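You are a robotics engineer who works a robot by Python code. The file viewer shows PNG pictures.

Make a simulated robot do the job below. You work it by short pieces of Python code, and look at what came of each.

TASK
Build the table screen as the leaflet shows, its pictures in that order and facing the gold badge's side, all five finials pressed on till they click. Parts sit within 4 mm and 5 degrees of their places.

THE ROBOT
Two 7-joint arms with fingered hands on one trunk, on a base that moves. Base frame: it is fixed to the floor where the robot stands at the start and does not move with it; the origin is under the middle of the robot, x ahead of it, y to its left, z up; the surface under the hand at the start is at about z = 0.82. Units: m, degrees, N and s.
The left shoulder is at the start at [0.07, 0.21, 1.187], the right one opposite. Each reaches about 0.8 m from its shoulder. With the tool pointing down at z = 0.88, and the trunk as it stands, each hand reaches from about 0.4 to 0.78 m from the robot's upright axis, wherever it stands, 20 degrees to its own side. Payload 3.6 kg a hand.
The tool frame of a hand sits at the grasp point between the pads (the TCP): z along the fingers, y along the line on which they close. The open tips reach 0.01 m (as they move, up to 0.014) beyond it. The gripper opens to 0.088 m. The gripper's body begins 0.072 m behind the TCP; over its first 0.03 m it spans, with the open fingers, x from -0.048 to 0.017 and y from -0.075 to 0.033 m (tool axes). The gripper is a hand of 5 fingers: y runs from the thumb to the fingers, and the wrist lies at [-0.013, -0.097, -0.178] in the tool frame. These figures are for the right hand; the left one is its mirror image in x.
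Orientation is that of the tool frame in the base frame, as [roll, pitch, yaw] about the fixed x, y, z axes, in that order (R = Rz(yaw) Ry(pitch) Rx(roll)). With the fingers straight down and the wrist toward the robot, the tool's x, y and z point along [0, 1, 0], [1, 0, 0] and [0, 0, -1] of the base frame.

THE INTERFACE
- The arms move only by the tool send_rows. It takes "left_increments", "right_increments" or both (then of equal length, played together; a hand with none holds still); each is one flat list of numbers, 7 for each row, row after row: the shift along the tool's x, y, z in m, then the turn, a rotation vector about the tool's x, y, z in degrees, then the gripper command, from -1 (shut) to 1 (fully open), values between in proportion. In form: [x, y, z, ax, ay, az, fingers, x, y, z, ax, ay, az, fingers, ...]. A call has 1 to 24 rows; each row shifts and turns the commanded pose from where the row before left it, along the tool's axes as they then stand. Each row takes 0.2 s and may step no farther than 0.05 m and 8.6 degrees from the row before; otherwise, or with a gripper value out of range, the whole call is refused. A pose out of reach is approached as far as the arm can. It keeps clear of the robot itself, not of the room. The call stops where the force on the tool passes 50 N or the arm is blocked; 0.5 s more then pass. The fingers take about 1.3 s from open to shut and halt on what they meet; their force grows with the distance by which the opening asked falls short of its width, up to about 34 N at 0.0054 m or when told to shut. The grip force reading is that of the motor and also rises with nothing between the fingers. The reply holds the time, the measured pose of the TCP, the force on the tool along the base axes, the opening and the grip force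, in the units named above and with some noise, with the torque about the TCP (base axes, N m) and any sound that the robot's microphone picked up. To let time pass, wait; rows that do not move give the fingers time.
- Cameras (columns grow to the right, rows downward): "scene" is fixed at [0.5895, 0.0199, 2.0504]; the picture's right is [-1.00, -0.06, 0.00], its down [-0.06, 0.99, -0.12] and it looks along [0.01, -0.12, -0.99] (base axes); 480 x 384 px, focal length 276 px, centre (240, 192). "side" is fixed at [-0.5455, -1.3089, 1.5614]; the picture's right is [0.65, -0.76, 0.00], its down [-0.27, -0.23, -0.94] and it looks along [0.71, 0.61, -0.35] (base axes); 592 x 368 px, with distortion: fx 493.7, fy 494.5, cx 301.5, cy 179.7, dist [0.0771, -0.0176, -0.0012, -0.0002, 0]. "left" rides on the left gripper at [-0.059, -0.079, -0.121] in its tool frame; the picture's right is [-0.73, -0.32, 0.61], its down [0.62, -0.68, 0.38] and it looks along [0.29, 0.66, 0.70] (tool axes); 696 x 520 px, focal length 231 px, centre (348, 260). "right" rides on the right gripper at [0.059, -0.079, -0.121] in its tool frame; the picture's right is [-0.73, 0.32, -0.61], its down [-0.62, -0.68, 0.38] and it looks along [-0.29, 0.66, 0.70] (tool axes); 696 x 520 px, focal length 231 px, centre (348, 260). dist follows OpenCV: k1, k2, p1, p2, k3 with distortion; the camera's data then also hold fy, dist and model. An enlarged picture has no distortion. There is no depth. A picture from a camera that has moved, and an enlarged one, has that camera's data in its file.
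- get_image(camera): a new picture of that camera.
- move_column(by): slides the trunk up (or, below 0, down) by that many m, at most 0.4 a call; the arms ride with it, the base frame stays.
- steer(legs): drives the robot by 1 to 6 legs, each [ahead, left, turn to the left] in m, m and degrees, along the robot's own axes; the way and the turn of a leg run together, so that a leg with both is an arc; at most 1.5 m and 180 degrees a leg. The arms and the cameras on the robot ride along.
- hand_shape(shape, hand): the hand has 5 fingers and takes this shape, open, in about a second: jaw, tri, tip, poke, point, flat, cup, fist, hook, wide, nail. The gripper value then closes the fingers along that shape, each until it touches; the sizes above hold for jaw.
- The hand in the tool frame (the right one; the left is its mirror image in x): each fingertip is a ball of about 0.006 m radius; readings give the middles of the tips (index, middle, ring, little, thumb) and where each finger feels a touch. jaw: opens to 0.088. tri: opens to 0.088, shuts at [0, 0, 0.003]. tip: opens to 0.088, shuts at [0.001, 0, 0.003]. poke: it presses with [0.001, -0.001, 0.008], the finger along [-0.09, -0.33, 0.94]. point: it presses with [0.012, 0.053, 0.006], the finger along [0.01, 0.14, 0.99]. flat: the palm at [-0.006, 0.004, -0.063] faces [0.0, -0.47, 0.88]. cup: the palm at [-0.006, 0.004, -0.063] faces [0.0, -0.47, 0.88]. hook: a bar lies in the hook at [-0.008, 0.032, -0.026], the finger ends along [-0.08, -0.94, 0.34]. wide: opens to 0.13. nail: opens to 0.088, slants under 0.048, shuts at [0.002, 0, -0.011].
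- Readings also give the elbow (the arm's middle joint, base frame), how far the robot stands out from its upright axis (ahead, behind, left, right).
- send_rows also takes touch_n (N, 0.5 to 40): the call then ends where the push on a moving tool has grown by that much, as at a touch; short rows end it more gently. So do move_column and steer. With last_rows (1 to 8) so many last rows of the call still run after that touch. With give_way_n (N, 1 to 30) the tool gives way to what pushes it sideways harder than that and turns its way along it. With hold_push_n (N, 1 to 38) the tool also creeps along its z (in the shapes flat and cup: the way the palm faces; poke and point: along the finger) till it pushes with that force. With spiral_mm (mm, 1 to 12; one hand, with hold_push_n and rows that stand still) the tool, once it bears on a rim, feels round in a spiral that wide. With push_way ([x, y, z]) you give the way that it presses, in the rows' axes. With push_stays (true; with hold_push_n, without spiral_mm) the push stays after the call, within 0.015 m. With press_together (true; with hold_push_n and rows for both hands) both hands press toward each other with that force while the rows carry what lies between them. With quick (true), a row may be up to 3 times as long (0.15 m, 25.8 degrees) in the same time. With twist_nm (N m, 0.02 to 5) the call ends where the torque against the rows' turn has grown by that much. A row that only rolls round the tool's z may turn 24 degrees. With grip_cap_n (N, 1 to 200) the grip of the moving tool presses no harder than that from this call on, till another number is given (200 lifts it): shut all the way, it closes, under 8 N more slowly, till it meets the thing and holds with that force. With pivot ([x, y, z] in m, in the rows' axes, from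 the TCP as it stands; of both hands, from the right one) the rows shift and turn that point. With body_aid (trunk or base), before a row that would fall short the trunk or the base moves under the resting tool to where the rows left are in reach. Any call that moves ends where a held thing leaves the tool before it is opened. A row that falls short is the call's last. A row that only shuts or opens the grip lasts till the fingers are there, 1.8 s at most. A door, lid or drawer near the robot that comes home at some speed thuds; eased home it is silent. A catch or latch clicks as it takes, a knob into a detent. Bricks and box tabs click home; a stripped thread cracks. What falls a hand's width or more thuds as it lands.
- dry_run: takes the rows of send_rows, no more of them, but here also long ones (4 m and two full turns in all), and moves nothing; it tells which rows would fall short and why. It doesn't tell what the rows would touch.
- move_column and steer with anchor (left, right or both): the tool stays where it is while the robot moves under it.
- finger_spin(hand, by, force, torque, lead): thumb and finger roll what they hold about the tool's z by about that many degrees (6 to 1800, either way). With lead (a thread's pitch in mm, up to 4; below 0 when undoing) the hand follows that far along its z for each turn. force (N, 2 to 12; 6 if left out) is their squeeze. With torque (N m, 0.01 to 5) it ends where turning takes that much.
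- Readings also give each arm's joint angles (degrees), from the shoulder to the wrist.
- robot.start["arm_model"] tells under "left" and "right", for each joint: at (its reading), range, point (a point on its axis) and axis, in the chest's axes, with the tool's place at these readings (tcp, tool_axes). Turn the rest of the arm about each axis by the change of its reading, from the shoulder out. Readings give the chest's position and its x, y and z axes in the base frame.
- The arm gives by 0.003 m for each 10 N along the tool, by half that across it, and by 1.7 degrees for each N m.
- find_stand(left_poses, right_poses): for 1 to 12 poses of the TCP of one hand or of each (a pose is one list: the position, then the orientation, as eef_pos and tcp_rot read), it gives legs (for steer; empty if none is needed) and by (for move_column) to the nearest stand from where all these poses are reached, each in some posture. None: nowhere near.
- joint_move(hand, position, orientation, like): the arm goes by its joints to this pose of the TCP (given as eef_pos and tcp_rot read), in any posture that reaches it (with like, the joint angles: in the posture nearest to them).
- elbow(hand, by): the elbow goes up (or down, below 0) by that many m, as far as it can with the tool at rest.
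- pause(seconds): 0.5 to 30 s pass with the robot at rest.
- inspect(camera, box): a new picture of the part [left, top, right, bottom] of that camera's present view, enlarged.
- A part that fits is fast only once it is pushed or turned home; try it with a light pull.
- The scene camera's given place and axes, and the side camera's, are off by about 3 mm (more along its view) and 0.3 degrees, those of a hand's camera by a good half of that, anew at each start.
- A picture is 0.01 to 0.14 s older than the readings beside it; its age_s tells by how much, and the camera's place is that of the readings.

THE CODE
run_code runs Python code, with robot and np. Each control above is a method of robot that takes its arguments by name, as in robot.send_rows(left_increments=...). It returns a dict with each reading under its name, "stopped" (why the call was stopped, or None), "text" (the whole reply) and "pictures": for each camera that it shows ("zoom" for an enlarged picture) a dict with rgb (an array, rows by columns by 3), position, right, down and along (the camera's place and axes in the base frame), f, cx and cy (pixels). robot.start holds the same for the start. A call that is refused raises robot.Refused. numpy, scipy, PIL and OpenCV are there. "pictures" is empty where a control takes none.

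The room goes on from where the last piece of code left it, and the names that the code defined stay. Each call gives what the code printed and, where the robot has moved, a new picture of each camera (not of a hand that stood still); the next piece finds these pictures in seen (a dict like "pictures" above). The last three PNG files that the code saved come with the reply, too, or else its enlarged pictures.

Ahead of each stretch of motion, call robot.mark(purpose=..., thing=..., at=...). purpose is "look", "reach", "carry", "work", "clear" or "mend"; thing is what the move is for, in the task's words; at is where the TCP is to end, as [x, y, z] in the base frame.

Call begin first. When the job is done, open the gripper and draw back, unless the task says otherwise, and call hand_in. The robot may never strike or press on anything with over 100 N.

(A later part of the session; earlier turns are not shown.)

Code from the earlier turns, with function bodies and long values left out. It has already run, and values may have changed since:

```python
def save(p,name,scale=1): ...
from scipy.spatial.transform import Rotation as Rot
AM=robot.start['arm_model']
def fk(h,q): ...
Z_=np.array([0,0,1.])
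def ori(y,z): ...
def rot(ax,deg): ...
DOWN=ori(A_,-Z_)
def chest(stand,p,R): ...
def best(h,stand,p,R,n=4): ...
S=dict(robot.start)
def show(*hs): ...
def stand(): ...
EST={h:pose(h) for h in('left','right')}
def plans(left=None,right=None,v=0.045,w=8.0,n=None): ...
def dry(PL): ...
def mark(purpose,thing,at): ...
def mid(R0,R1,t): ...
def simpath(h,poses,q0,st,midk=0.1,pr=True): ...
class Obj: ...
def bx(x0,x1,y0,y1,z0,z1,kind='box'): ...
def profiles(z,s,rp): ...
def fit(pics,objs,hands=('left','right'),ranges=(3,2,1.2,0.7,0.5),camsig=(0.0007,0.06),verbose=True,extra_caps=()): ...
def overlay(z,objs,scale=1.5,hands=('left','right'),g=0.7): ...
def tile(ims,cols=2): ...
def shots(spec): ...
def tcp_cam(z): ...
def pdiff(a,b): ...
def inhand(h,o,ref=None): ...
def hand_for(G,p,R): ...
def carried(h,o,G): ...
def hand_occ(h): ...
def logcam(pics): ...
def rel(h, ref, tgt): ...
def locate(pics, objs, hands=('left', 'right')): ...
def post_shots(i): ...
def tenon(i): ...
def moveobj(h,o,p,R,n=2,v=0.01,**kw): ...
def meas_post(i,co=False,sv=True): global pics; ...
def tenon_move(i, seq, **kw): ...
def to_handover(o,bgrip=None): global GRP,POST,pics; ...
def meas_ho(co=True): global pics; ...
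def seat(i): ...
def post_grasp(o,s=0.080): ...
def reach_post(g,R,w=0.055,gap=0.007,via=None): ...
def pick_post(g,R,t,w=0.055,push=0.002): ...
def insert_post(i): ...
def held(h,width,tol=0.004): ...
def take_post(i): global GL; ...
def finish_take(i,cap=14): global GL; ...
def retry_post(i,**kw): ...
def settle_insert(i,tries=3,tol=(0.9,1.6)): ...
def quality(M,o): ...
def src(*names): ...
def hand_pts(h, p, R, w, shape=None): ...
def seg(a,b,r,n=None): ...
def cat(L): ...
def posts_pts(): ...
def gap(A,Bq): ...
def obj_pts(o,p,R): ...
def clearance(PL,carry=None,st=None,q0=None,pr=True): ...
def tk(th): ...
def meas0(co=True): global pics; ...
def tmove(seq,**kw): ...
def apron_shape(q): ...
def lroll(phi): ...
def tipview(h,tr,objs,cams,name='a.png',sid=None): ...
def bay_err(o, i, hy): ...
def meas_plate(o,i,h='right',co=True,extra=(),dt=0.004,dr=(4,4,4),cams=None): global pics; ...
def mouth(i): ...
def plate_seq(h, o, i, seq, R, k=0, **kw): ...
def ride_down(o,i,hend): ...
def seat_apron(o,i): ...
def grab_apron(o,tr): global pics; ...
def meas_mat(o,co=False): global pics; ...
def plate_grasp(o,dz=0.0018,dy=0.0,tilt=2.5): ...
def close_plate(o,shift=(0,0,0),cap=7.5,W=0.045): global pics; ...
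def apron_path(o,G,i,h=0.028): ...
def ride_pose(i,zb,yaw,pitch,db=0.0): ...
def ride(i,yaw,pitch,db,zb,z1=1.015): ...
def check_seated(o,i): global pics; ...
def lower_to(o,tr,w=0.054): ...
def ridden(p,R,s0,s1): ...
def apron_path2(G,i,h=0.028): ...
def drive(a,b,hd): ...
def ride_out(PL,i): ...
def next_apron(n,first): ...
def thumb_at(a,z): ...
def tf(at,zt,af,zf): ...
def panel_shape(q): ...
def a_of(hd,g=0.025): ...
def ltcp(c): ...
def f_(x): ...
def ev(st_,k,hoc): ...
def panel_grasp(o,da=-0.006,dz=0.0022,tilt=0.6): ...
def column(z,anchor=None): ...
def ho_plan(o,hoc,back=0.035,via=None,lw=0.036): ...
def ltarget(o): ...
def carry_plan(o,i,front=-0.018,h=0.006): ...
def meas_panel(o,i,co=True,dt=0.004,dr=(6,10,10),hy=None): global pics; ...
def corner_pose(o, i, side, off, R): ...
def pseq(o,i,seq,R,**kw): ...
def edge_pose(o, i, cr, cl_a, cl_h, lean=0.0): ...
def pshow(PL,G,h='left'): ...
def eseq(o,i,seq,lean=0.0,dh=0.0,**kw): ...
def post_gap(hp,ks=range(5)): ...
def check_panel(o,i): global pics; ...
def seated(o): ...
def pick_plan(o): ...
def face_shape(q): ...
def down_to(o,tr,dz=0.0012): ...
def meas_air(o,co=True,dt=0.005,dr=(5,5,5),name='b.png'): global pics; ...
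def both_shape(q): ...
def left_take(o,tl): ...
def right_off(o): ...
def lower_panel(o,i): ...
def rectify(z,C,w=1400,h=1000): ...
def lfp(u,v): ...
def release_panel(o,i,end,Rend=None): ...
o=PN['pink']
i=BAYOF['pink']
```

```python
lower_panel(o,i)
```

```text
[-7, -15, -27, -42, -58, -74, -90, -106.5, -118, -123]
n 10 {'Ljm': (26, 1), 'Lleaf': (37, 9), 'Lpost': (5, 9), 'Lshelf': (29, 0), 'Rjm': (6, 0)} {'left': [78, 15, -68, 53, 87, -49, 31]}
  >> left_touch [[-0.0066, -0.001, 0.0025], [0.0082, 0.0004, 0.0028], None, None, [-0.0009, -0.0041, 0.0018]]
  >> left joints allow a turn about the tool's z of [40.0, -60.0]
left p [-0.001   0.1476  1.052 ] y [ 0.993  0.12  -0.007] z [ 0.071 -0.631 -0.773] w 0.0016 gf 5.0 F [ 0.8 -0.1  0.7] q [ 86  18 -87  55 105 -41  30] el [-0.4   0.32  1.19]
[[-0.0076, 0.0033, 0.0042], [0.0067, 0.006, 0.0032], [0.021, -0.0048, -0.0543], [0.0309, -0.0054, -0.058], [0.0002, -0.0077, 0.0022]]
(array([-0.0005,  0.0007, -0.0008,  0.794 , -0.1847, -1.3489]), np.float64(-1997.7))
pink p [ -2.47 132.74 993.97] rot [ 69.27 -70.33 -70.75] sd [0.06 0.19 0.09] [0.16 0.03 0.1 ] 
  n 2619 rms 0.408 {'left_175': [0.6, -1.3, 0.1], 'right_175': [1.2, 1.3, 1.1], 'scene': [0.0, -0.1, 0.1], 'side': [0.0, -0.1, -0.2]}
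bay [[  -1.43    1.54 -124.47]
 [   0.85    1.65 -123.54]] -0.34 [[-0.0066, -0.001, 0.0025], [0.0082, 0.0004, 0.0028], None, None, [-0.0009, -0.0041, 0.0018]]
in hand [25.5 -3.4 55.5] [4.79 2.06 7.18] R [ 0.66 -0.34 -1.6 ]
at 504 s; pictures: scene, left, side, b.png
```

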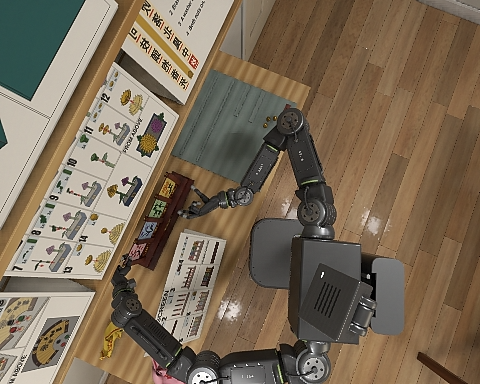

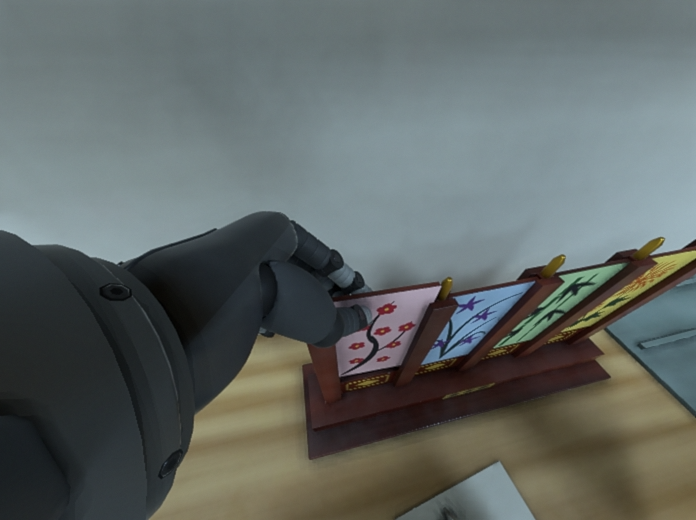

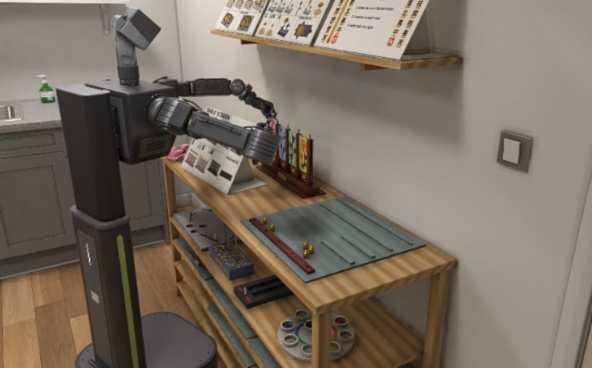

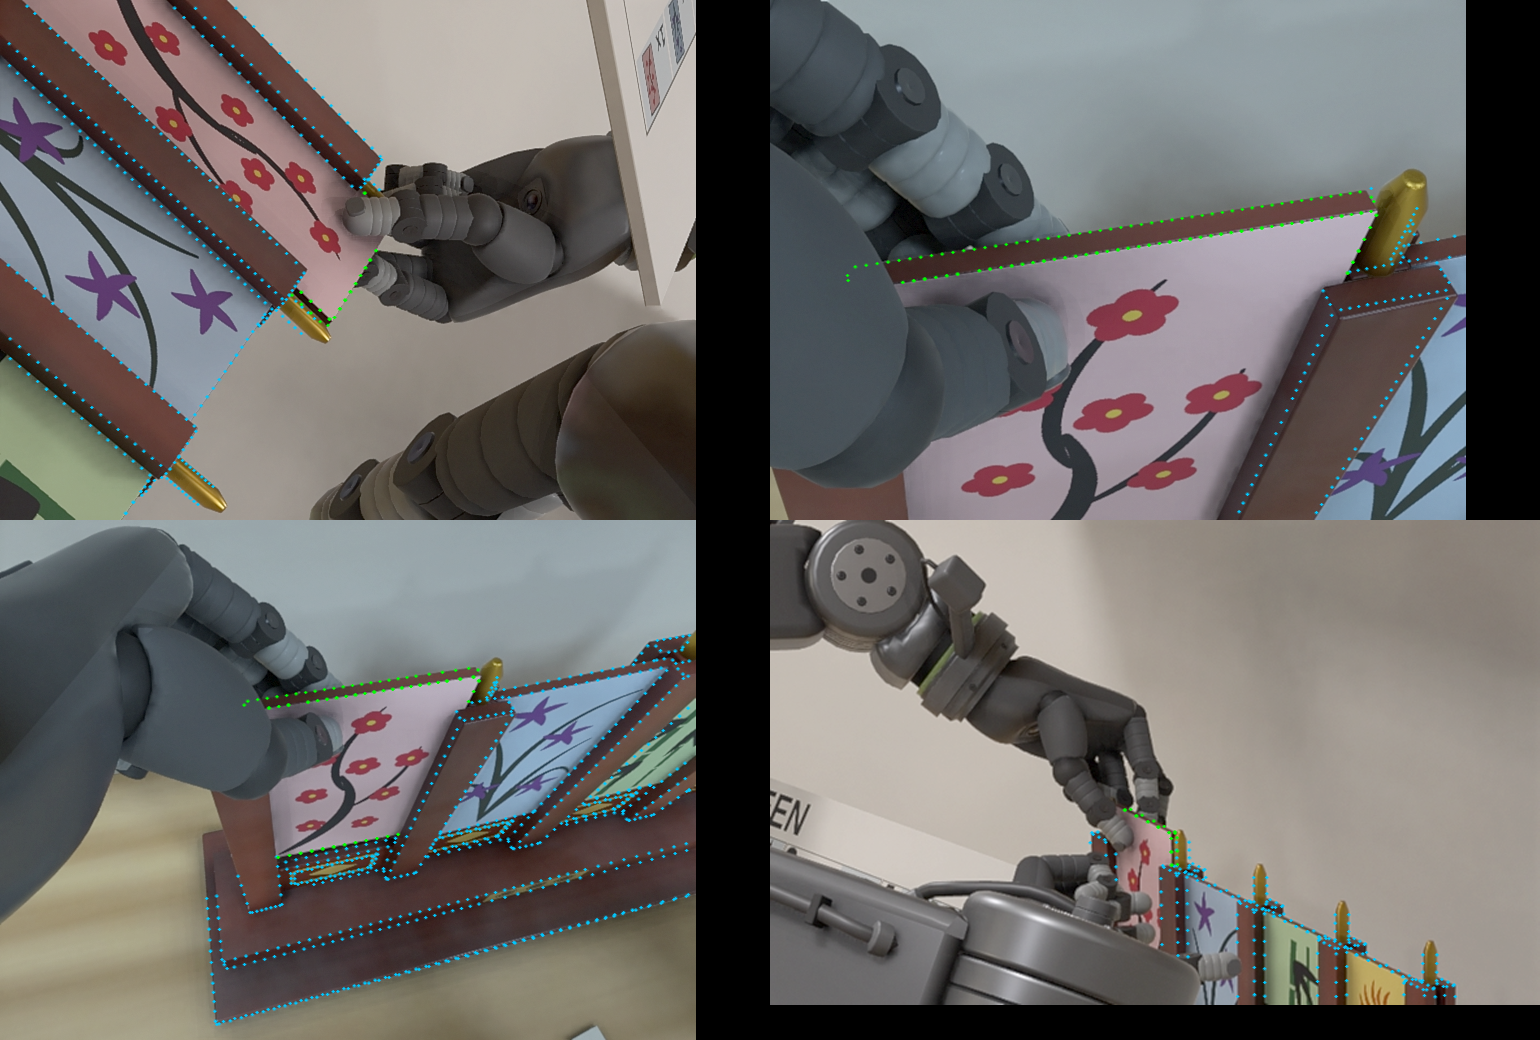

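```python
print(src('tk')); print(DOWN)
FP=[(-0.281,-0.352),(-0.2825,-0.412),(-0.250,-0.574),(-0.250,-0.607),(-0.277,-0.622)]
zc=stand()[3]
def yawD(t): return rot(Z_,t)@DOWN
for st_ in [stand(),(-0.66,-0.125,20,zc),(-0.70,-0.125,24,zc),(-0.68,-0.16,20,zc),(-0.68,-0.2,24,zc),(-0.70,-0.2,20,zc)]:
    print(np.round(st_,3),'rail',f_(best('right',st_,[-0.3096,-0.5085,0.838],DOWN)),f_(best('right',st_,[0,0,1.085],DOWN)),f_(best('right',st_,[0,0,1.05],DOWN)),
      'fin',[f_(best('right',st_,[a,b,0.842],DOWN)) for a,b in FP[::2]],'pins',[f_(best('right',st_,[0,b,1.09],DOWN)) for b in(-0.176,0,0.176)],[f_(best('right',st_,[0,b,1.07],yawD(30))) for b in(-0.176,0,0.176)])
```

```text
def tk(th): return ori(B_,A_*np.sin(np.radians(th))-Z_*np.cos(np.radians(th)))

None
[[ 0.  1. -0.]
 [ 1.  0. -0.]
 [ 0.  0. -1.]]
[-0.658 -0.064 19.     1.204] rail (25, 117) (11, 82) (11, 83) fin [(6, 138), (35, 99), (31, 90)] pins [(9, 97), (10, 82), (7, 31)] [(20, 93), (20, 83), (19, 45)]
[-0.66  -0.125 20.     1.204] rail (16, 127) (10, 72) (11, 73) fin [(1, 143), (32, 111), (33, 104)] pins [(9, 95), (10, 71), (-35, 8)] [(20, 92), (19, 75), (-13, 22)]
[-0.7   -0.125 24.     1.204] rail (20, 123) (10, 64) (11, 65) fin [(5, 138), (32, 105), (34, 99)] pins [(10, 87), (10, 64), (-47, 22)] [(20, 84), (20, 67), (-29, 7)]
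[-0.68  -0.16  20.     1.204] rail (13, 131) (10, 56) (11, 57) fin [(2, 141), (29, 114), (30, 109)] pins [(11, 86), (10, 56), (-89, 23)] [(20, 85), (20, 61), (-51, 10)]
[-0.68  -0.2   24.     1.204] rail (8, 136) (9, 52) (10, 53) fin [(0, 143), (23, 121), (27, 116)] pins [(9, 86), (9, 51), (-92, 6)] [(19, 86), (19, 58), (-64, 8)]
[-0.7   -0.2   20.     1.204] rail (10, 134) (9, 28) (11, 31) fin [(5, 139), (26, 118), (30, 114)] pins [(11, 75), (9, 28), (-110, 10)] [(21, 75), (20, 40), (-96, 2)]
at 504 s; pictures: none, as the robot has not moved
```

```python
release_panel(o,i,np.array([-0.085,0.33,1.15]))
check_panel(o,i)
```

```text
n 10 {'Ljm': (12, 9), 'Lleaf': (43, 0), 'Lpost': (5, 0), 'Rjm': (6, 0)} {'left': [89, 35, -68, 49, 111, -69, 5]}
[np.float64(6.2), np.float64(13.3), np.float64(26.0), np.float64(31.3), np.float64(48.8), np.float64(72.5), np.float64(98.6), np.float64(126.7), np.float64(155.8), np.float64(170.6)]
  >> left joints allow a turn about the tool's z of [20.0, -60.0]
left p [-0.0851  0.332   1.1484] y [1.    0.001 0.001] z [ 0.002 -0.617 -0.787] w 0.0351 gf 0.1 F [-0.4 -0.  -1.2] q [ 92  37 -75  51 118 -66   4] el [-0.47  0.39  1.22]
pink p [ -1.83 131.75 973.27] rot [ 69.6  -68.79 -68.93] sd [0.09 0.5  0.1 ] [0.28 0.05 0.22] 
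  n 2755 rms 0.396 {'left_176': [0.5, -0.5, -0.1], 'right_176': [1.2, 0.9, 1.0], 'scene': [-0.0, 0.1, -0.2], 'side': [0.0, 0.0, -0.1]}
bay [[   0.18   -0.17 -144.8 ]
 [  -0.35   -0.03 -144.63]] 0.0
at 508 s; pictures: scene, left, side, b.png
```

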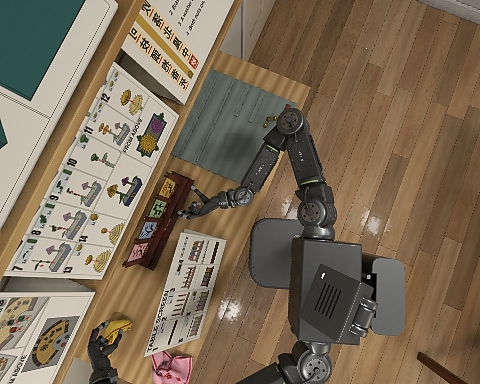

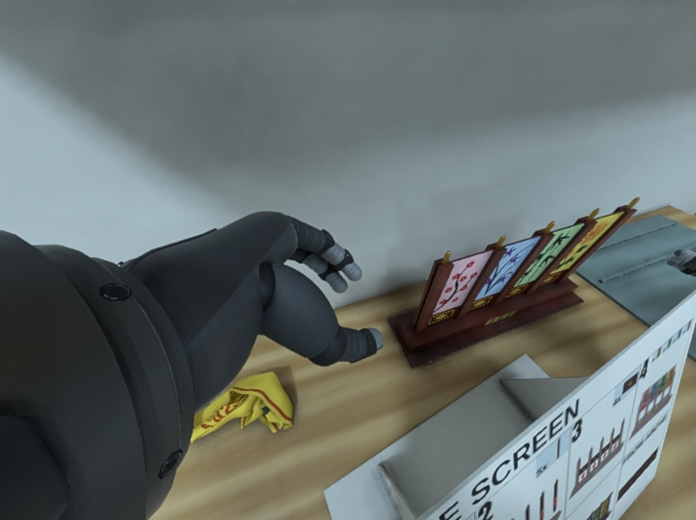

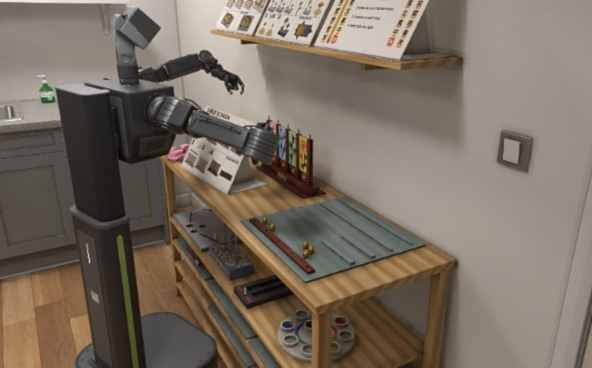

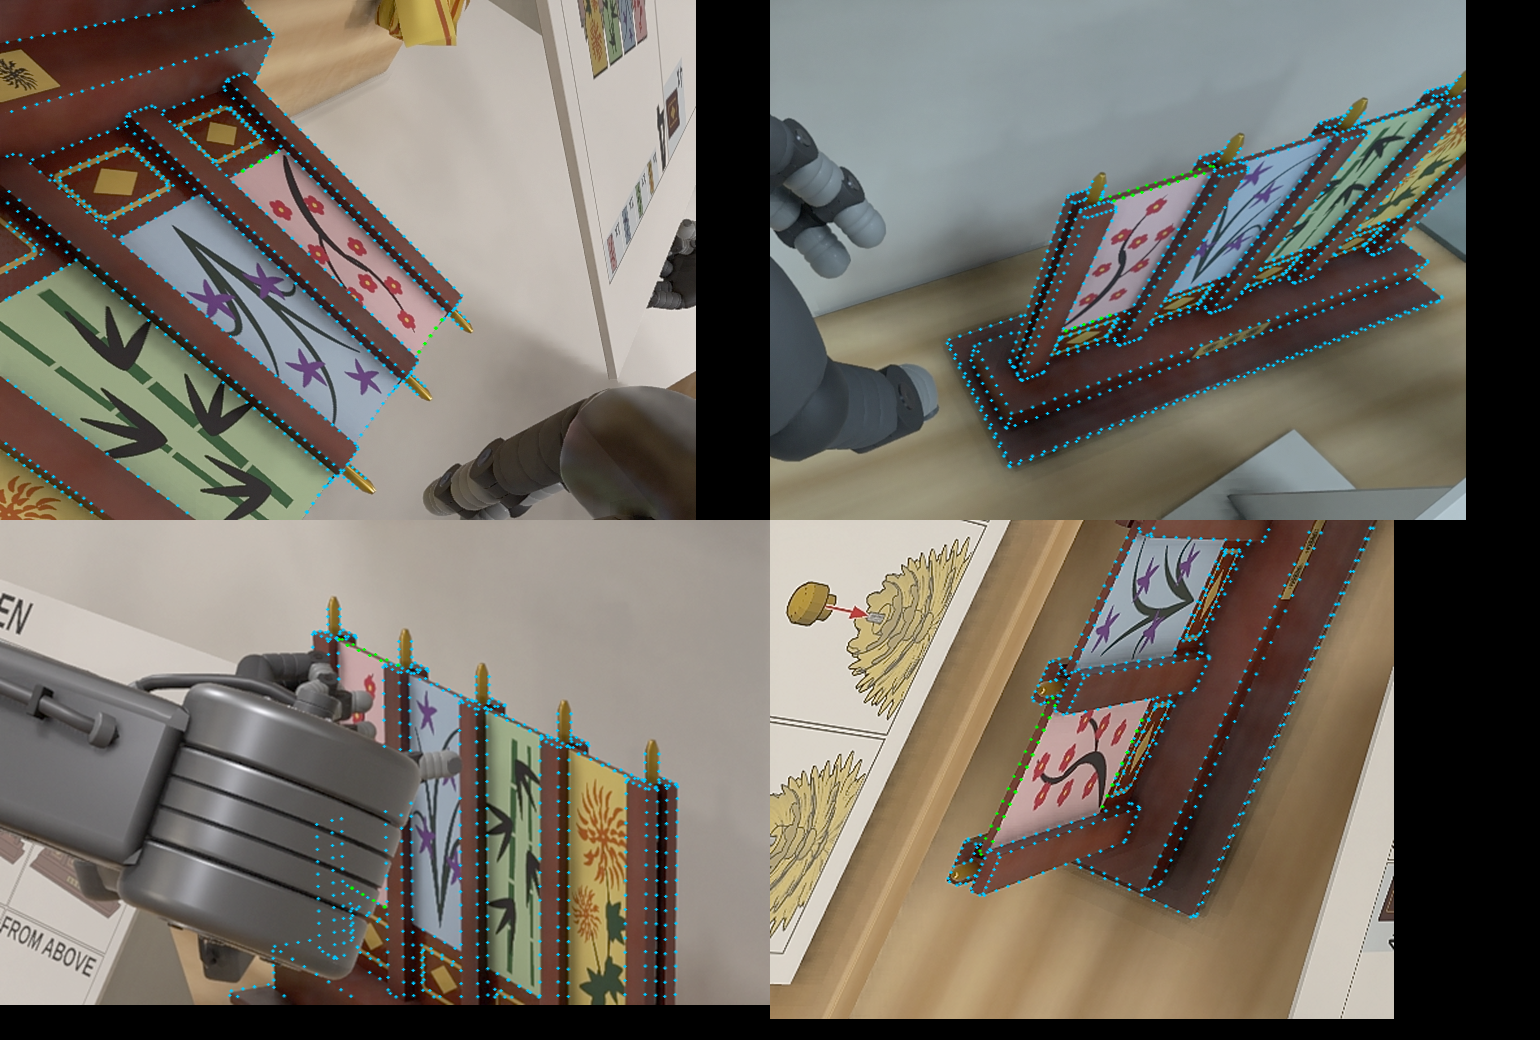

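```python
seated(o)
def rail_shape(q):
    w,l,t=q; return [bx(-w,w,-l,l,-t,t)]
RAIL=Obj('rail',rail_shape,np.array([-0.3096,-0.5085,0.8336]),np.eye(3),par=np.array([0.0115,0.2,0.005]),st=0.002,sr=1,sp=0.0006)
pics=shots([('side',RAIL.p,5),('side',RAIL.p+[0,0.12,0],6),('side',RAIL.p+[0.03,-0.12,0],6),('scene',RAIL.p+[0,0.1,0],6),('scene',RAIL.p-[0,0.1,0],6)])
fit(pics,[RAIL],ranges=(2,1.2,0.7,0.5))
save(tile([overlay(z,[RAIL],1.4) for z in pics[1:]]),'b.png')
```

```text
rail p [-309.31 -508.79  833.9 ] rot [ 0.04 -0.32  0.16] sd [0.63 0.75 0.85] [0.05 0.48 0.04] [ 11.93 199.7    4.84]
  n 423 rms 0.178 {'scene': [-0.1, 0.1, 0.1], 'side': [0.0, -0.1, -0.1]}
at 508 s; pictures: b.png
```

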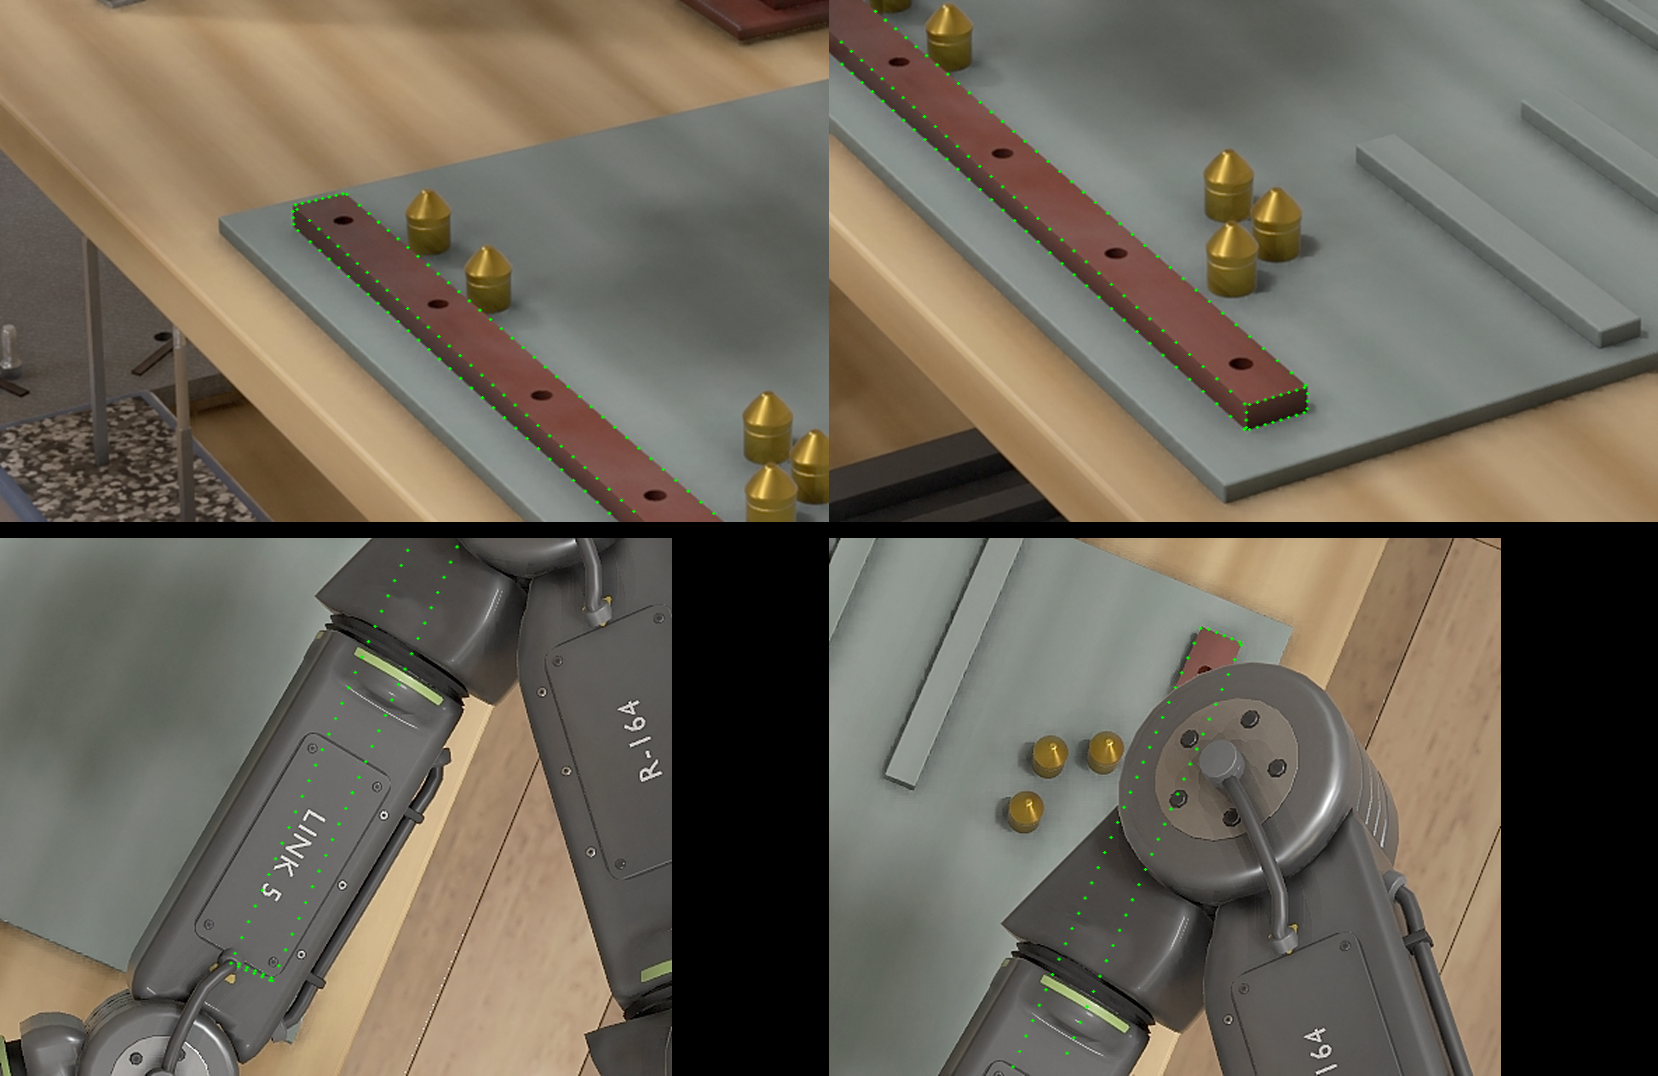

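```python
RAIL.sp=None; RAIL.R=rot(Z_,0.16); RAIL.par=np.array([0.0119,0.1998,0.0049])
def rail_grasp(): return RAIL.p+[-0.0015,0,0.0047],ori(RAIL.R[:,0],-Z_)
gp,Rp=rail_grasp(); p0,R0=EST['right']
wr=[([-0.17,-0.3,1.03],mid(R0,Rp,0.45),0.06),(gp+[0.01,0.01,0.09],Rp,0.046),(gp+[0,0,0.03],Rp,0.046)]
PL=plans(right=wr); res,qq=clearance(PL); print(dry(PL)[:400])
simpath('right',PL['right'][::2],S['right_joint angles'],stand());
```

```text
n 18 {'Ljm': (12, 17), 'Rjm': (0, 2), 'Rik': (-29, 7), 'Rtable': (28, 17)} {'right': [58, 127, -115, 121, -9, -8, 99]}
right hand would fall short: row 3, 4, 5, 6, 7, 8, 9 (row 3: joint 4 at its end (1 is at the shoulder); short by 0.016 m and 5.0 degrees; another posture of the arm reaches the last pose; with body_aid the robot looks for a place from which the rows are in reach)
[-0.114 -0.136  1.065] [ 48  79 -77 139 -37 -48  19] e0.000 el [-0.37 -0.5   1.16] wr [-0.3  -0.22  1.08]
[-0.132 -0.186  1.054] [ 41  87 -73 144 -35 -55  33] e0.003 el [-0.39 -0.52  1.18] wr [-0.32 -0.25  1.09]
[-0.149 -0.237  1.043] [ 32  96 -68 144 -34 -55  51] e0.021 el [-0.42 -0.53  1.22] wr [-0.32 -0.28  1.09]
[-0.166 -0.287  1.033] [ 24 107 -64 144 -31 -53  71] e0.028 el [-0.44 -0.53  1.27] wr [-0.33 -0.32  1.1 ]
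[-0.193 -0.335  1.012] [ 23 118 -69 144 -32 -48  92] e0.028 el [-0.47 -0.52  1.32] wr [-0.35 -0.36  1.11]
[-0.223 -0.381  0.989] [ 29 125 -80 144 -31 -40 104] e0.016 el [-0.5  -0.51  1.34] wr [-0.37 -0.4   1.11]
[-0.254 -0.428  0.965] [ 35 131 -89 142 -27 -29 111] e0.000 el [-0.54 -0.51  1.35] wr [-0.39 -0.43  1.12]
[-0.284 -0.474  0.941] [ 41 133 -96 133 -19 -14 113] e0.000 el [-0.57 -0.51  1.35] wr [-0.39 -0.48  1.11]
[-0.307 -0.505  0.89 ] [  50  128 -109  123  -16   -8  110] e0.000 el [-0.57 -0.53  1.31] wr [-0.4  -0.52  1.07]
at 508 s; pictures: scene, side
```

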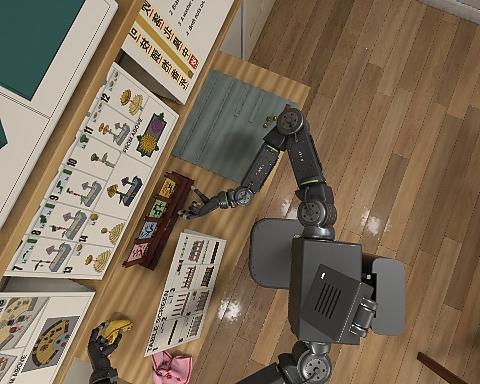

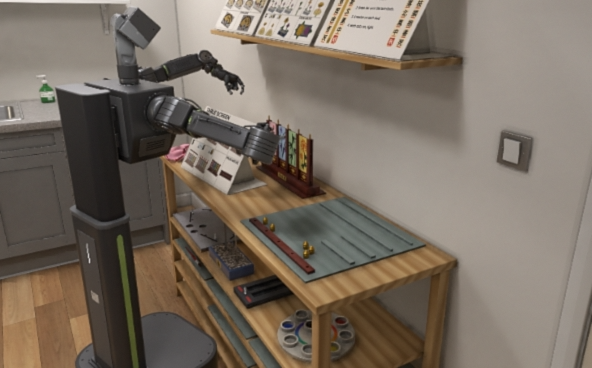

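```python
for tgt in ([-0.3096,-0.5085,0.838],[0,0,1.085],[0,0.176,1.08],[0,-0.176,1.08]):
    b_=best('right',stand(),tgt,DOWN); print(tgt,np.round(b_[2]).astype(int),b_[3].round(2))
print(AM['right']['range'])
def rail_carry(p0,Rp,end):
    return [(p0+[-0.001,0,0.045],Rp),([-0.2,-0.5,0.99],Rp),([-0.06,-0.36,1.09],Rp),([-0.01,-0.12,1.105],Rp),(end,Rp)]
for via,t in [([-0.11,-0.36,1.0],0.45),([-0.1,-0.33,0.98],0.5),([-0.13,-0.42,0.99],0.5)]:
    wr=[(via,mid(R0,Rp,t),0.06),(gp+[0.02,0.0,0.08],Rp,0.046),(gp+[0,0,0.03],Rp,0.046)]
    PL=plans(right=wr); res,qq=clearance(PL); print(dry(PL)[:200])
E0=dict(EST); EST['right']=(gp,Rp); G=inhand('right',RAIL)
PC=plans(right=rail_carry(gp,Rp,np.array([0,0,1.092]))); EST.update(E0)
clearance(PC,carry=('right',RAIL,G),q0=qq); simpath('right',PC['right'][::3],qq['right'],stand());
```

```text
[-0.3096, -0.5085, 0.838] [  59  122 -121  117  -32  -11  122] [-0.56 -0.54  1.27]
[0, 0, 1.085] [ 110   29 -111   82   73  -70   77] [-0.23 -0.27  1.29]
[0, 0.176, 1.08] [ 98  -8 -99  33  70 -73  64] [-0.27 -0.07  1.25]
[0, -0.176, 1.08] [ 106   59 -102   98   66  -71   63] [-0.28 -0.42  1.25]
[[-66.0, 170.0], [-23.0, 147.0], [-147.0, 147.0], [2.0, 144.0], [-164.0, 164.0], [-81.0, 81.0], [-172.0, 172.0]]
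n 18 {'Ljm': (12, 17), 'Rjm': (5, 2), 'Rtable': (28, 17)} {'right': [58, 127, -116, 121, -7, -8, 97]}
every row is in reach
n 18 {'Ljm': (12, 17), 'Rjm': (5, 2), 'Rtable': (28, 17)} {'right': [58, 127, -116, 121, -7, -8, 97]}
every row is in reach
n 18 {'Ljm': (12, 17), 'Rjm': (4, 2), 'Rtable': (28, 17)} {'right': [58, 127, -116, 121, -7, -8, 97]}
every row is in reach
n 19 {'Ljm': (12, 18), 'Rjm': (0, 8), 'Rik': (-177, 18), 'Rpost': (32, 13), 'Rtable': (20, 0), 'Rshelf': (46, 15), 'o-post': (16, 18), 'o-table': (22, 0)} {'right': [-43, 147, 13, 98, -7, 0, 172]}
[-0.311 -0.509  0.86 ] [  61  126 -118  120   -7   -8   96] e0.000 el [-0.58 -0.53  1.27] wr [-0.41 -0.52  1.04]
[-0.234 -0.503  0.958] [ 27 129 -80 121  14  -3  97] e0.000 el [-0.51 -0.5   1.36] wr [-0.33 -0.52  1.14]
[-0.146 -0.446  1.028] [ -1 139 -49 118  33   1 103] e0.000 el [-0.44 -0.44  1.43] wr [-0.24 -0.46  1.21]
[-0.066 -0.361  1.085] [-14 147 -29 108 -20   9 172] e0.013 el [-0.39 -0.38  1.44] wr [-0.16 -0.39  1.26]
[-0.034 -0.237  1.098] [-23 147 -14 104 -13   9 172] e0.070 el [-0.35 -0.36  1.43] wr [-0.12 -0.32  1.26]
[-0.009 -0.108  1.103] [-33 147   1 100  -9   7 172] e0.128 el [-0.32 -0.34  1.41] wr [-0.1  -0.25  1.24]
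[0.    0.    1.092] [-43 147  13  98  -7   0 172] e0.177 el [-0.29 -0.33  1.38] wr [-0.09 -0.19  1.21]
at 508 s; pictures: scene, side
```

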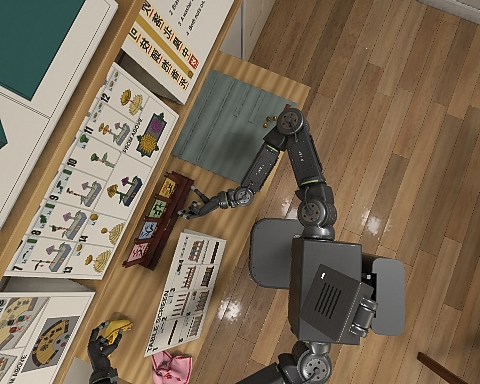

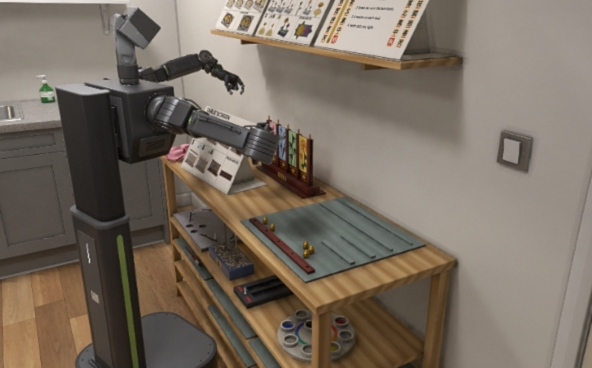

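```python
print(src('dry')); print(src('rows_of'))
wr=[([-0.11,-0.36,1.0],mid(R0,Rp,0.45),0.06),(gp+[0.02,0.0,0.08],Rp,0.046),(gp+[0,0,0.03],Rp,0.046)]
PA=plans(right=wr)['right']
def dseq(L,h='right'): return dry({h:[(np.array(x[0],float),x[1],0.04) for x in L]})
A=PA[1::2]+[(gp,Rp)]
print(len(A),dseq(A+rail_carry(gp,Rp,[0,0,1.092])+[([0,0,1.055],Rp)]))
```

```text
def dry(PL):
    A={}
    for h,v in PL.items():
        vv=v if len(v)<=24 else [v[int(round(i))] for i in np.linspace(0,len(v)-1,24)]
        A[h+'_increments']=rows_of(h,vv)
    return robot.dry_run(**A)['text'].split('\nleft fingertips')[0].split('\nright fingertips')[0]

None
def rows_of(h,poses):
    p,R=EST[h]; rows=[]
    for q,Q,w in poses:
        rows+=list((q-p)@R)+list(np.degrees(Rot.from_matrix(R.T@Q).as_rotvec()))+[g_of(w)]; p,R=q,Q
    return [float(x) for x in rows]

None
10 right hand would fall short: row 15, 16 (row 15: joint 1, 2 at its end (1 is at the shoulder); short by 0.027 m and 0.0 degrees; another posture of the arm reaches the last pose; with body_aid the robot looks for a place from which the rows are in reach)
at 508 s; pictures: scene, side
```

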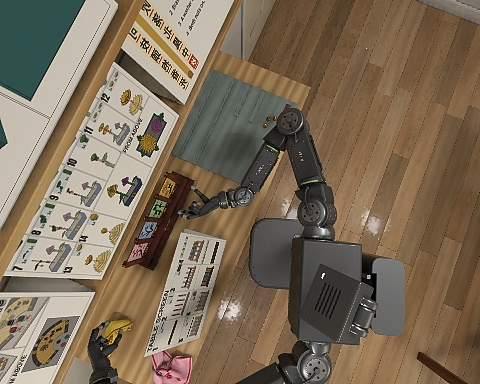

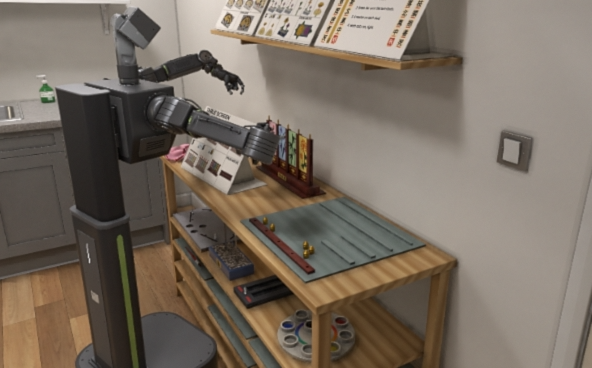

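```python
LIM=np.array(AM['right']['range'])
def ik_free(h,p,R,q,iters=30):
    q=np.array(q,float)
    for it in range(iters):
        pp,RR,pts,axs=fk(h,q); e=np.r_[p-pp,0.3*Rot.from_matrix(R@RR.T).as_rotvec()]
        J=np.vstack([np.cross(axs,pp-pts).T,0.3*axs.T])
        if np.linalg.norm(e)<1e-4: break
        dq=np.degrees(J.T@np.linalg.solve(J@J.T+1e-5*np.eye(6),e)); q=q+dq*min(1,15/max(abs(dq).max(),1e-9))
    return q,np.linalg.norm(e),pts,J
def manifold(h,st,p,R,q0,step=6,n=45):
    pc,Rc=chest(st,p,R); q,e,pts,J=ik_free(h,pc,Rc,q0,80); out=[]
    for sg in(1,-1):
        qq=q.copy(); v0=None; L=[]
        for k in range(n):
            qq,e,pts,J=ik_free(h,pc,Rc,qq); v=np.linalg.svd(J)[2][-1]
            v=v*(sg*np.sign(v[0]) if v0 is None else np.sign(v@v0)); v0=v
            L.append((qq.copy(),np.minimum(qq-LIM[:,0],LIM[:,1]-qq).min(),pts[3]@rot(Z_,st[2]).T+[st[0],st[1],st[3]],e)); qq=qq+v*step
        out=out+L[::-1] if sg==1 else out+L[1:]
    return out
st=stand()
for p,q0 in [(gp,[59,122,-121,117,-32,-11,122]),(np.array([-0.2,-0.5,0.99]),[60,110,-100,117,30,-20,70]),(np.array([-0.06,-0.36,1.09]),[90,80,-100,100,60,-60,60]),(np.array([0,0,1.085]),[110,29,-111,82,73,-70,77])]:
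    print(p)
    for q,m,el,e in manifold('right',st,p,Rp,q0,step=8)[::3]:
        if m>-5: print('   ',np.round(q).astype(int),int(m),el.round(2))
```

```text
[-0.3108 -0.5088  0.8386]
    [ 111  149 -128  117   64  -39   -5] -2 [-0.68 -0.48  1.1 ]
    [  98  140 -130  117   62  -26    7] 6 [-0.66 -0.51  1.16]
    [  87  134 -129  117   53  -17   23] 13 [-0.64 -0.53  1.2 ]
    [  80  130 -128  117   40  -12   40] 16 [-0.62 -0.53  1.22]
    [  75  128 -127  117   25  -10   58] 19 [-0.6  -0.54  1.24]
    [  71  126 -125  117    9   -9   75] 20 [-0.59 -0.54  1.24]
    [  67  125 -124  117   -6   -9   93] 22 [-0.58 -0.54  1.25]
    [  63  123 -123  117  -22  -10  110] 23 [-0.57 -0.54  1.26]
    [  57  121 -120  117  -37  -12  128] 25 [-0.55 -0.54  1.27]
    [  49  119 -116  117  -50  -15  144] 26 [-0.53 -0.54  1.28]
    [  34  116 -108  117  -59  -21  158] 14 [-0.5  -0.53  1.29]
    [ 17 115 -97 117 -63 -28 167] 4 [-0.46 -0.52  1.3 ]
    [ -1 114 -85 117 -64 -35 174] -1 [-0.43 -0.51  1.31]
[-0.2  -0.5   0.99]
    [ 17 132 -69 118 -47   1 166] 5 [-0.49 -0.49  1.39]
    [ 17 132 -68 118 -30   1 149] 14 [-0.49 -0.49  1.39]
    [ 16 132 -68 118 -13   1 132] 14 [-0.49 -0.48  1.39]
    [ 16 132 -68 118   4   1 116] 14 [-0.49 -0.48  1.39]
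    [ 16 132 -68 118  21   1  99] 14 [-0.48 -0.48  1.39]
    [ 15 132 -68 118  39   1  82] 14 [-0.48 -0.48  1.39]
    [ 14 133 -68 118  56   2  65] 14 [-0.48 -0.48  1.39]
    [ 12 133 -67 118  73   3  49] 13 [-0.48 -0.48  1.4 ]
    [  3 136 -65 118  88  10  38] 10 [-0.45 -0.46  1.41]
    [-13 142 -64 118  95  25  39] 4 [-0.4  -0.42  1.42]
    [-29 149 -64 118 100  40  43] -1 [-0.34 -0.37  1.42]
[-0.06 -0.36  1.09]
    [ 148   91 -136  108   71  -72   38] 9 [-0.4  -0.52  1.21]
    [ 131   91 -119  108   71  -71   38] 9 [-0.4  -0.52  1.21]
    [ 113   91 -102  108   71  -71   38] 10 [-0.4  -0.52  1.21]
    [ 96  91 -85 108  71 -71  38] 10 [-0.4  -0.52  1.21]
    [ 79  91 -69 108  71 -71  39] 10 [-0.4  -0.52  1.21]
    [ 62  91 -52 108  71 -70  39] 10 [-0.4  -0.52  1.22]
    [ 45  91 -35 108  72 -70  39] 11 [-0.4  -0.52  1.22]
    [ 28  93 -19 108  73 -68  39] 12 [-0.41 -0.52  1.23]
    [ 12 100  -9 108  77 -61  42] 20 [-0.41 -0.52  1.26]
    [  3 114 -11 108  85 -46  44] 33 [-0.41 -0.5   1.33]
    [ -3 127 -16 108  95 -32  44] 19 [-0.41 -0.46  1.39]
    [ -9 139 -22 108 109 -20  39] 8 [-0.4  -0.42  1.42]
    [-12 145 -25 108 126 -13  26] 1 [-0.39 -0.39  1.44]
    [-15 149 -27 108 144 -10  11] -1 [-0.39 -0.37  1.45]
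    [-16 151 -28 108 161  -8  -5] -4 [-0.38 -0.36  1.45]
[0.    0.    1.085]
    [ 131   12 -151   82  103  -42   78] -3 [-0.28 -0.2   1.39]
    [ 125   20 -137   83   90  -53   80] 9 [-0.26 -0.24  1.36]
    [ 117   26 -122   83   79  -63   78] 17 [-0.24 -0.26  1.32]
    [ 107   30 -106   83   70  -73   76] 7 [-0.23 -0.27  1.28]
    [ 96  31 -89  83  60 -82  71] 0 [-0.22 -0.28  1.24]
at 508 s; pictures: none, as the robot has not moved
```

```python
def sols(st,p,R,maxq2=82,h='right'):
    out=[]
    for q0 in ([-30,30,20,110,-40,-60,120],[20,40,-30,100,30,-60,40],[70,30,-80,80,60,-65,70],[20,20,-30,100,20,-30,-100]):
        for q,m,el,e in manifold(h,st,p,R,q0,step=9,n=22):
            q=(q+180)%360-180; m=np.minimum(q-LIM[:,0],LIM[:,1]-q).min()
            if e<5e-4 and q[1]<maxq2: out.append((m,q,el))
    out.sort(key=lambda t:-t[0]); return out
def s_(x): return (int(x[0][0]),np.round(x[0][1]).astype(int).tolist(),x[0][2].round(2).tolist()) if x else None
for st_ in [st,(st[0],st[1],st[2],1.3),(-0.72,-0.12,5,1.205),(-0.75,-0.2,0,1.205),(-0.75,-0.2,0,1.3),(-0.8,-0.25,0,1.205),(-0.72,-0.1,-10,1.205),(-0.7,-0.06,-5,1.25)]:
    print(np.round(st_,2),'pick',s_(sols(st_,gp,Rp)),'\n      place',s_(sols(st_,np.array([0,0,1.085]),Rp)))
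```

```text
[-0.66 -0.06 19.    1.21] pick (18, [-48, 17, 59, 117, 60, -61, -20], [-0.68, -0.41, 1.0]) 
      place (20, [119, 25, -126, 83, 82, -61, 79], [-0.25, -0.26, 1.33])
[-0.66 -0.06 19.    1.3 ] pick (27, [-39, 12, 53, 103, 56, -54, -34], [-0.66, -0.38, 1.06]) 
      place (21, [106, 26, -122, 83, 68, -59, 87], [-0.23, -0.26, 1.36])
[-0.72 -0.12  5.    1.2 ] pick (25, [-35, 52, 21, 118, 42, -53, 19], [-0.69, -0.58, 1.04]) 
      place None
[-0.75 -0.2   0.    1.2 ] pick (24, [4, 65, -29, 119, 30, -56, 48], [-0.65, -0.68, 1.07]) 
      place None
[-0.75 -0.2   0.    1.3 ] pick (39, [17, 63, -55, 105, 17, -42, 62], [-0.62, -0.67, 1.15]) 
      place None
[-0.8  -0.25  0.    1.2 ] pick (31, [73, 63, -107, 112, 29, -49, 78], [-0.58, -0.72, 1.15]) 
      place None
[ -0.72  -0.1  -10.     1.2 ] pick (35, [16, 68, -38, 109, 45, -45, 31], [-0.68, -0.6, 1.09]) 
      place None
[-0.7  -0.06 -5.    1.25] pick (41, [-16, 64, -7, 103, 49, -38, 16], [-0.68, -0.55, 1.11]) 
      place None
at 508 s; pictures: none, as the robot has not moved
```

```python
qd=[-48,17,59,117,60,-61,-20]
clearance(PC,carry=('right',RAIL,G),q0={'right':qd}); simpath('right',PC['right'][::2],qd,stand());
for th in (0,30,45,60):
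    print('tilt',th,[s_(sols(st,np.array([a,b,0.84]),tk(th))) for a,b in FP[::2]],'\n    pins',[s_(sols(st,np.array([0,b,1.075]),tk(th))) for b in(-0.176,0,0.176)])
```

```text
n 19 {'Ljm': (12, 18), 'Rjm': (0, 17), 'Rik': (-21, 18), 'Rpost': (32, 13), 'Rtable': (20, 0), 'Rshelf': (46, 15), 'o-post': (16, 18), 'o-table': (22, 0)} {'right': [-66, 147, 66, 88, 74, -67, 78]}
[-0.311 -0.509  0.86 ] [-46  17  63 120  60 -66 -20] e0.000 el [-0.68 -0.41  1.  ] wr [-0.41 -0.52  1.04]
[-0.265 -0.505  0.928] [-48  30  66 122  63 -71  -6] e0.000 el [-0.64 -0.46  1.03] wr [-0.36 -0.52  1.11]
[-0.203 -0.496  0.987] [-48  46  67 119  66 -74   5] e0.000 el [-0.58 -0.51  1.07] wr [-0.3  -0.51  1.16]
[-0.146 -0.446  1.028] [-45  61  62 118  65 -76  20] e0.000 el [-0.51 -0.53  1.11] wr [-0.24 -0.46  1.21]
[-0.091 -0.391  1.068] [-35  77  51 113  67 -76  32] e0.000 el [-0.44 -0.53  1.16] wr [-0.19 -0.4   1.25]
[-0.052 -0.323  1.092] [-24  98  30 109  73 -66  47] e0.000 el [-0.38 -0.51  1.25] wr [-0.15 -0.34  1.27]
[-0.034 -0.237  1.098] [-30 122  25 107  80 -53  64] e0.000 el [-0.34 -0.44  1.34] wr [-0.13 -0.25  1.28]
[-0.017 -0.151  1.103] [-42 135  36 101  83 -53  72] e0.000 el [-0.3  -0.38  1.36] wr [-0.11 -0.16  1.28]
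[-0.005 -0.065  1.099] [-53 146  47  92  83 -57  77] e0.000 el [-0.26 -0.31  1.35] wr [-0.1  -0.08  1.28]
[0.    0.    1.092] [-66 147  66  88  74 -67  78] e0.021 el [-0.24 -0.29  1.31] wr [-0.11 -0.04  1.27]
tilt 0 [(13, [-52, 57, 34, 112, 100, -67, -81], [-0.54, -0.53, 1.09]), (2, [-61, 79, 26, 57, 140, -79, -129], [-0.45, -0.53, 1.16]), (-4, [-48, 81, 6, 42, -33, 86, 40], [-0.44, -0.53, 1.16])] 
    pins [(13, [116, 48, -130, 62, 151, -68, -75], [-0.26, -0.37, 1.29]), (19, [106, 28, -117, 54, 145, -61, -60], [-0.23, -0.26, 1.27]), None]
tilt 30 [(17, [153, 67, 127, 122, -103, -36, 123], [-0.37, -0.49, 1.29]), (11, [138, 75, 126, 72, -130, -69, 160], [-0.38, -0.51, 1.24]), (4, [-62, 59, 45, 58, 136, -76, -155], [-0.55, -0.53, 1.12])] 
    pins [(37, [108, 68, -108, 94, 110, -43, -62], [-0.31, -0.45, 1.24]), (41, [103, 43, -104, 88, 93, -39, -35], [-0.24, -0.34, 1.26]), (35, [94, 12, -92, 59, 85, -46, -31], [-0.23, -0.17, 1.23])]
tilt 45 [(20, [147, 72, 126, 122, 86, 51, -79], [-0.38, -0.5, 1.26]), (11, [-53, 45, 50, 73, -52, 70, 23], [-0.59, -0.51, 1.07]), (6, [-60, 53, 45, 59, -37, 74, 10], [-0.57, -0.53, 1.1])] 
    pins [(39, [66, 73, -61, 105, 82, -42, -56], [-0.33, -0.47, 1.17]), (44, [97, 47, -100, 99, 61, -36, -18], [-0.24, -0.36, 1.23]), (39, [93, 16, -94, 72, 58, -41, -14], [-0.22, -0.19, 1.22])]
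tilt 60 [(20, [-45, 5, 46, 119, -82, 60, 30], [-0.7, -0.35, 0.98]), (12, [-53, 43, 46, 70, -37, 68, 2], [-0.6, -0.5, 1.07]), (6, [-60, 53, 36, 54, -17, 75, -11], [-0.57, -0.52, 1.1])] 
    pins [(31, [24, 58, -11, 112, 60, -48, -64], [-0.35, -0.45, 1.07]), (37, [76, 49, -78, 106, 33, -43, -16], [-0.25, -0.37, 1.16]), (40, [94, 17, -102, 80, 30, -40, 7], [-0.22, -0.2, 1.22])]
at 508 s; pictures: none, as the robot has not moved
```

```python
pp,RR,pts,axs=fk('right',np.zeros(7))
print(pts.round(4)); print(axs.round(3)); print(pp.round(4)); print(RR.round(3))
```

```text
[[ 0.0675 -0.1406  0.0005]
 [ 0.0675 -0.2085  0.0006]
 [ 0.0677 -0.2086 -0.0915]
 [ 0.0973 -0.209  -0.3061]
 [ 0.0684 -0.2091 -0.3993]
 [ 0.0688 -0.2094 -0.5974]
 [ 0.0688 -0.2094 -0.6524]]
[[ 0.    -1.     0.001]
 [-1.    -0.    -0.002]
 [ 0.002 -0.001 -1.   ]
 [ 0.    -1.     0.002]
 [ 0.002 -0.002 -1.   ]
 [ 0.    -1.     0.001]
 [ 0.002 -0.001 -1.   ]]
[ 0.0395 -0.197  -0.7978]
[[-0.     0.8   -0.6  ]
 [ 1.    -0.001 -0.001]
 [-0.001 -0.6   -0.8  ]]
at 508 s; pictures: none, as the robot has not moved
```

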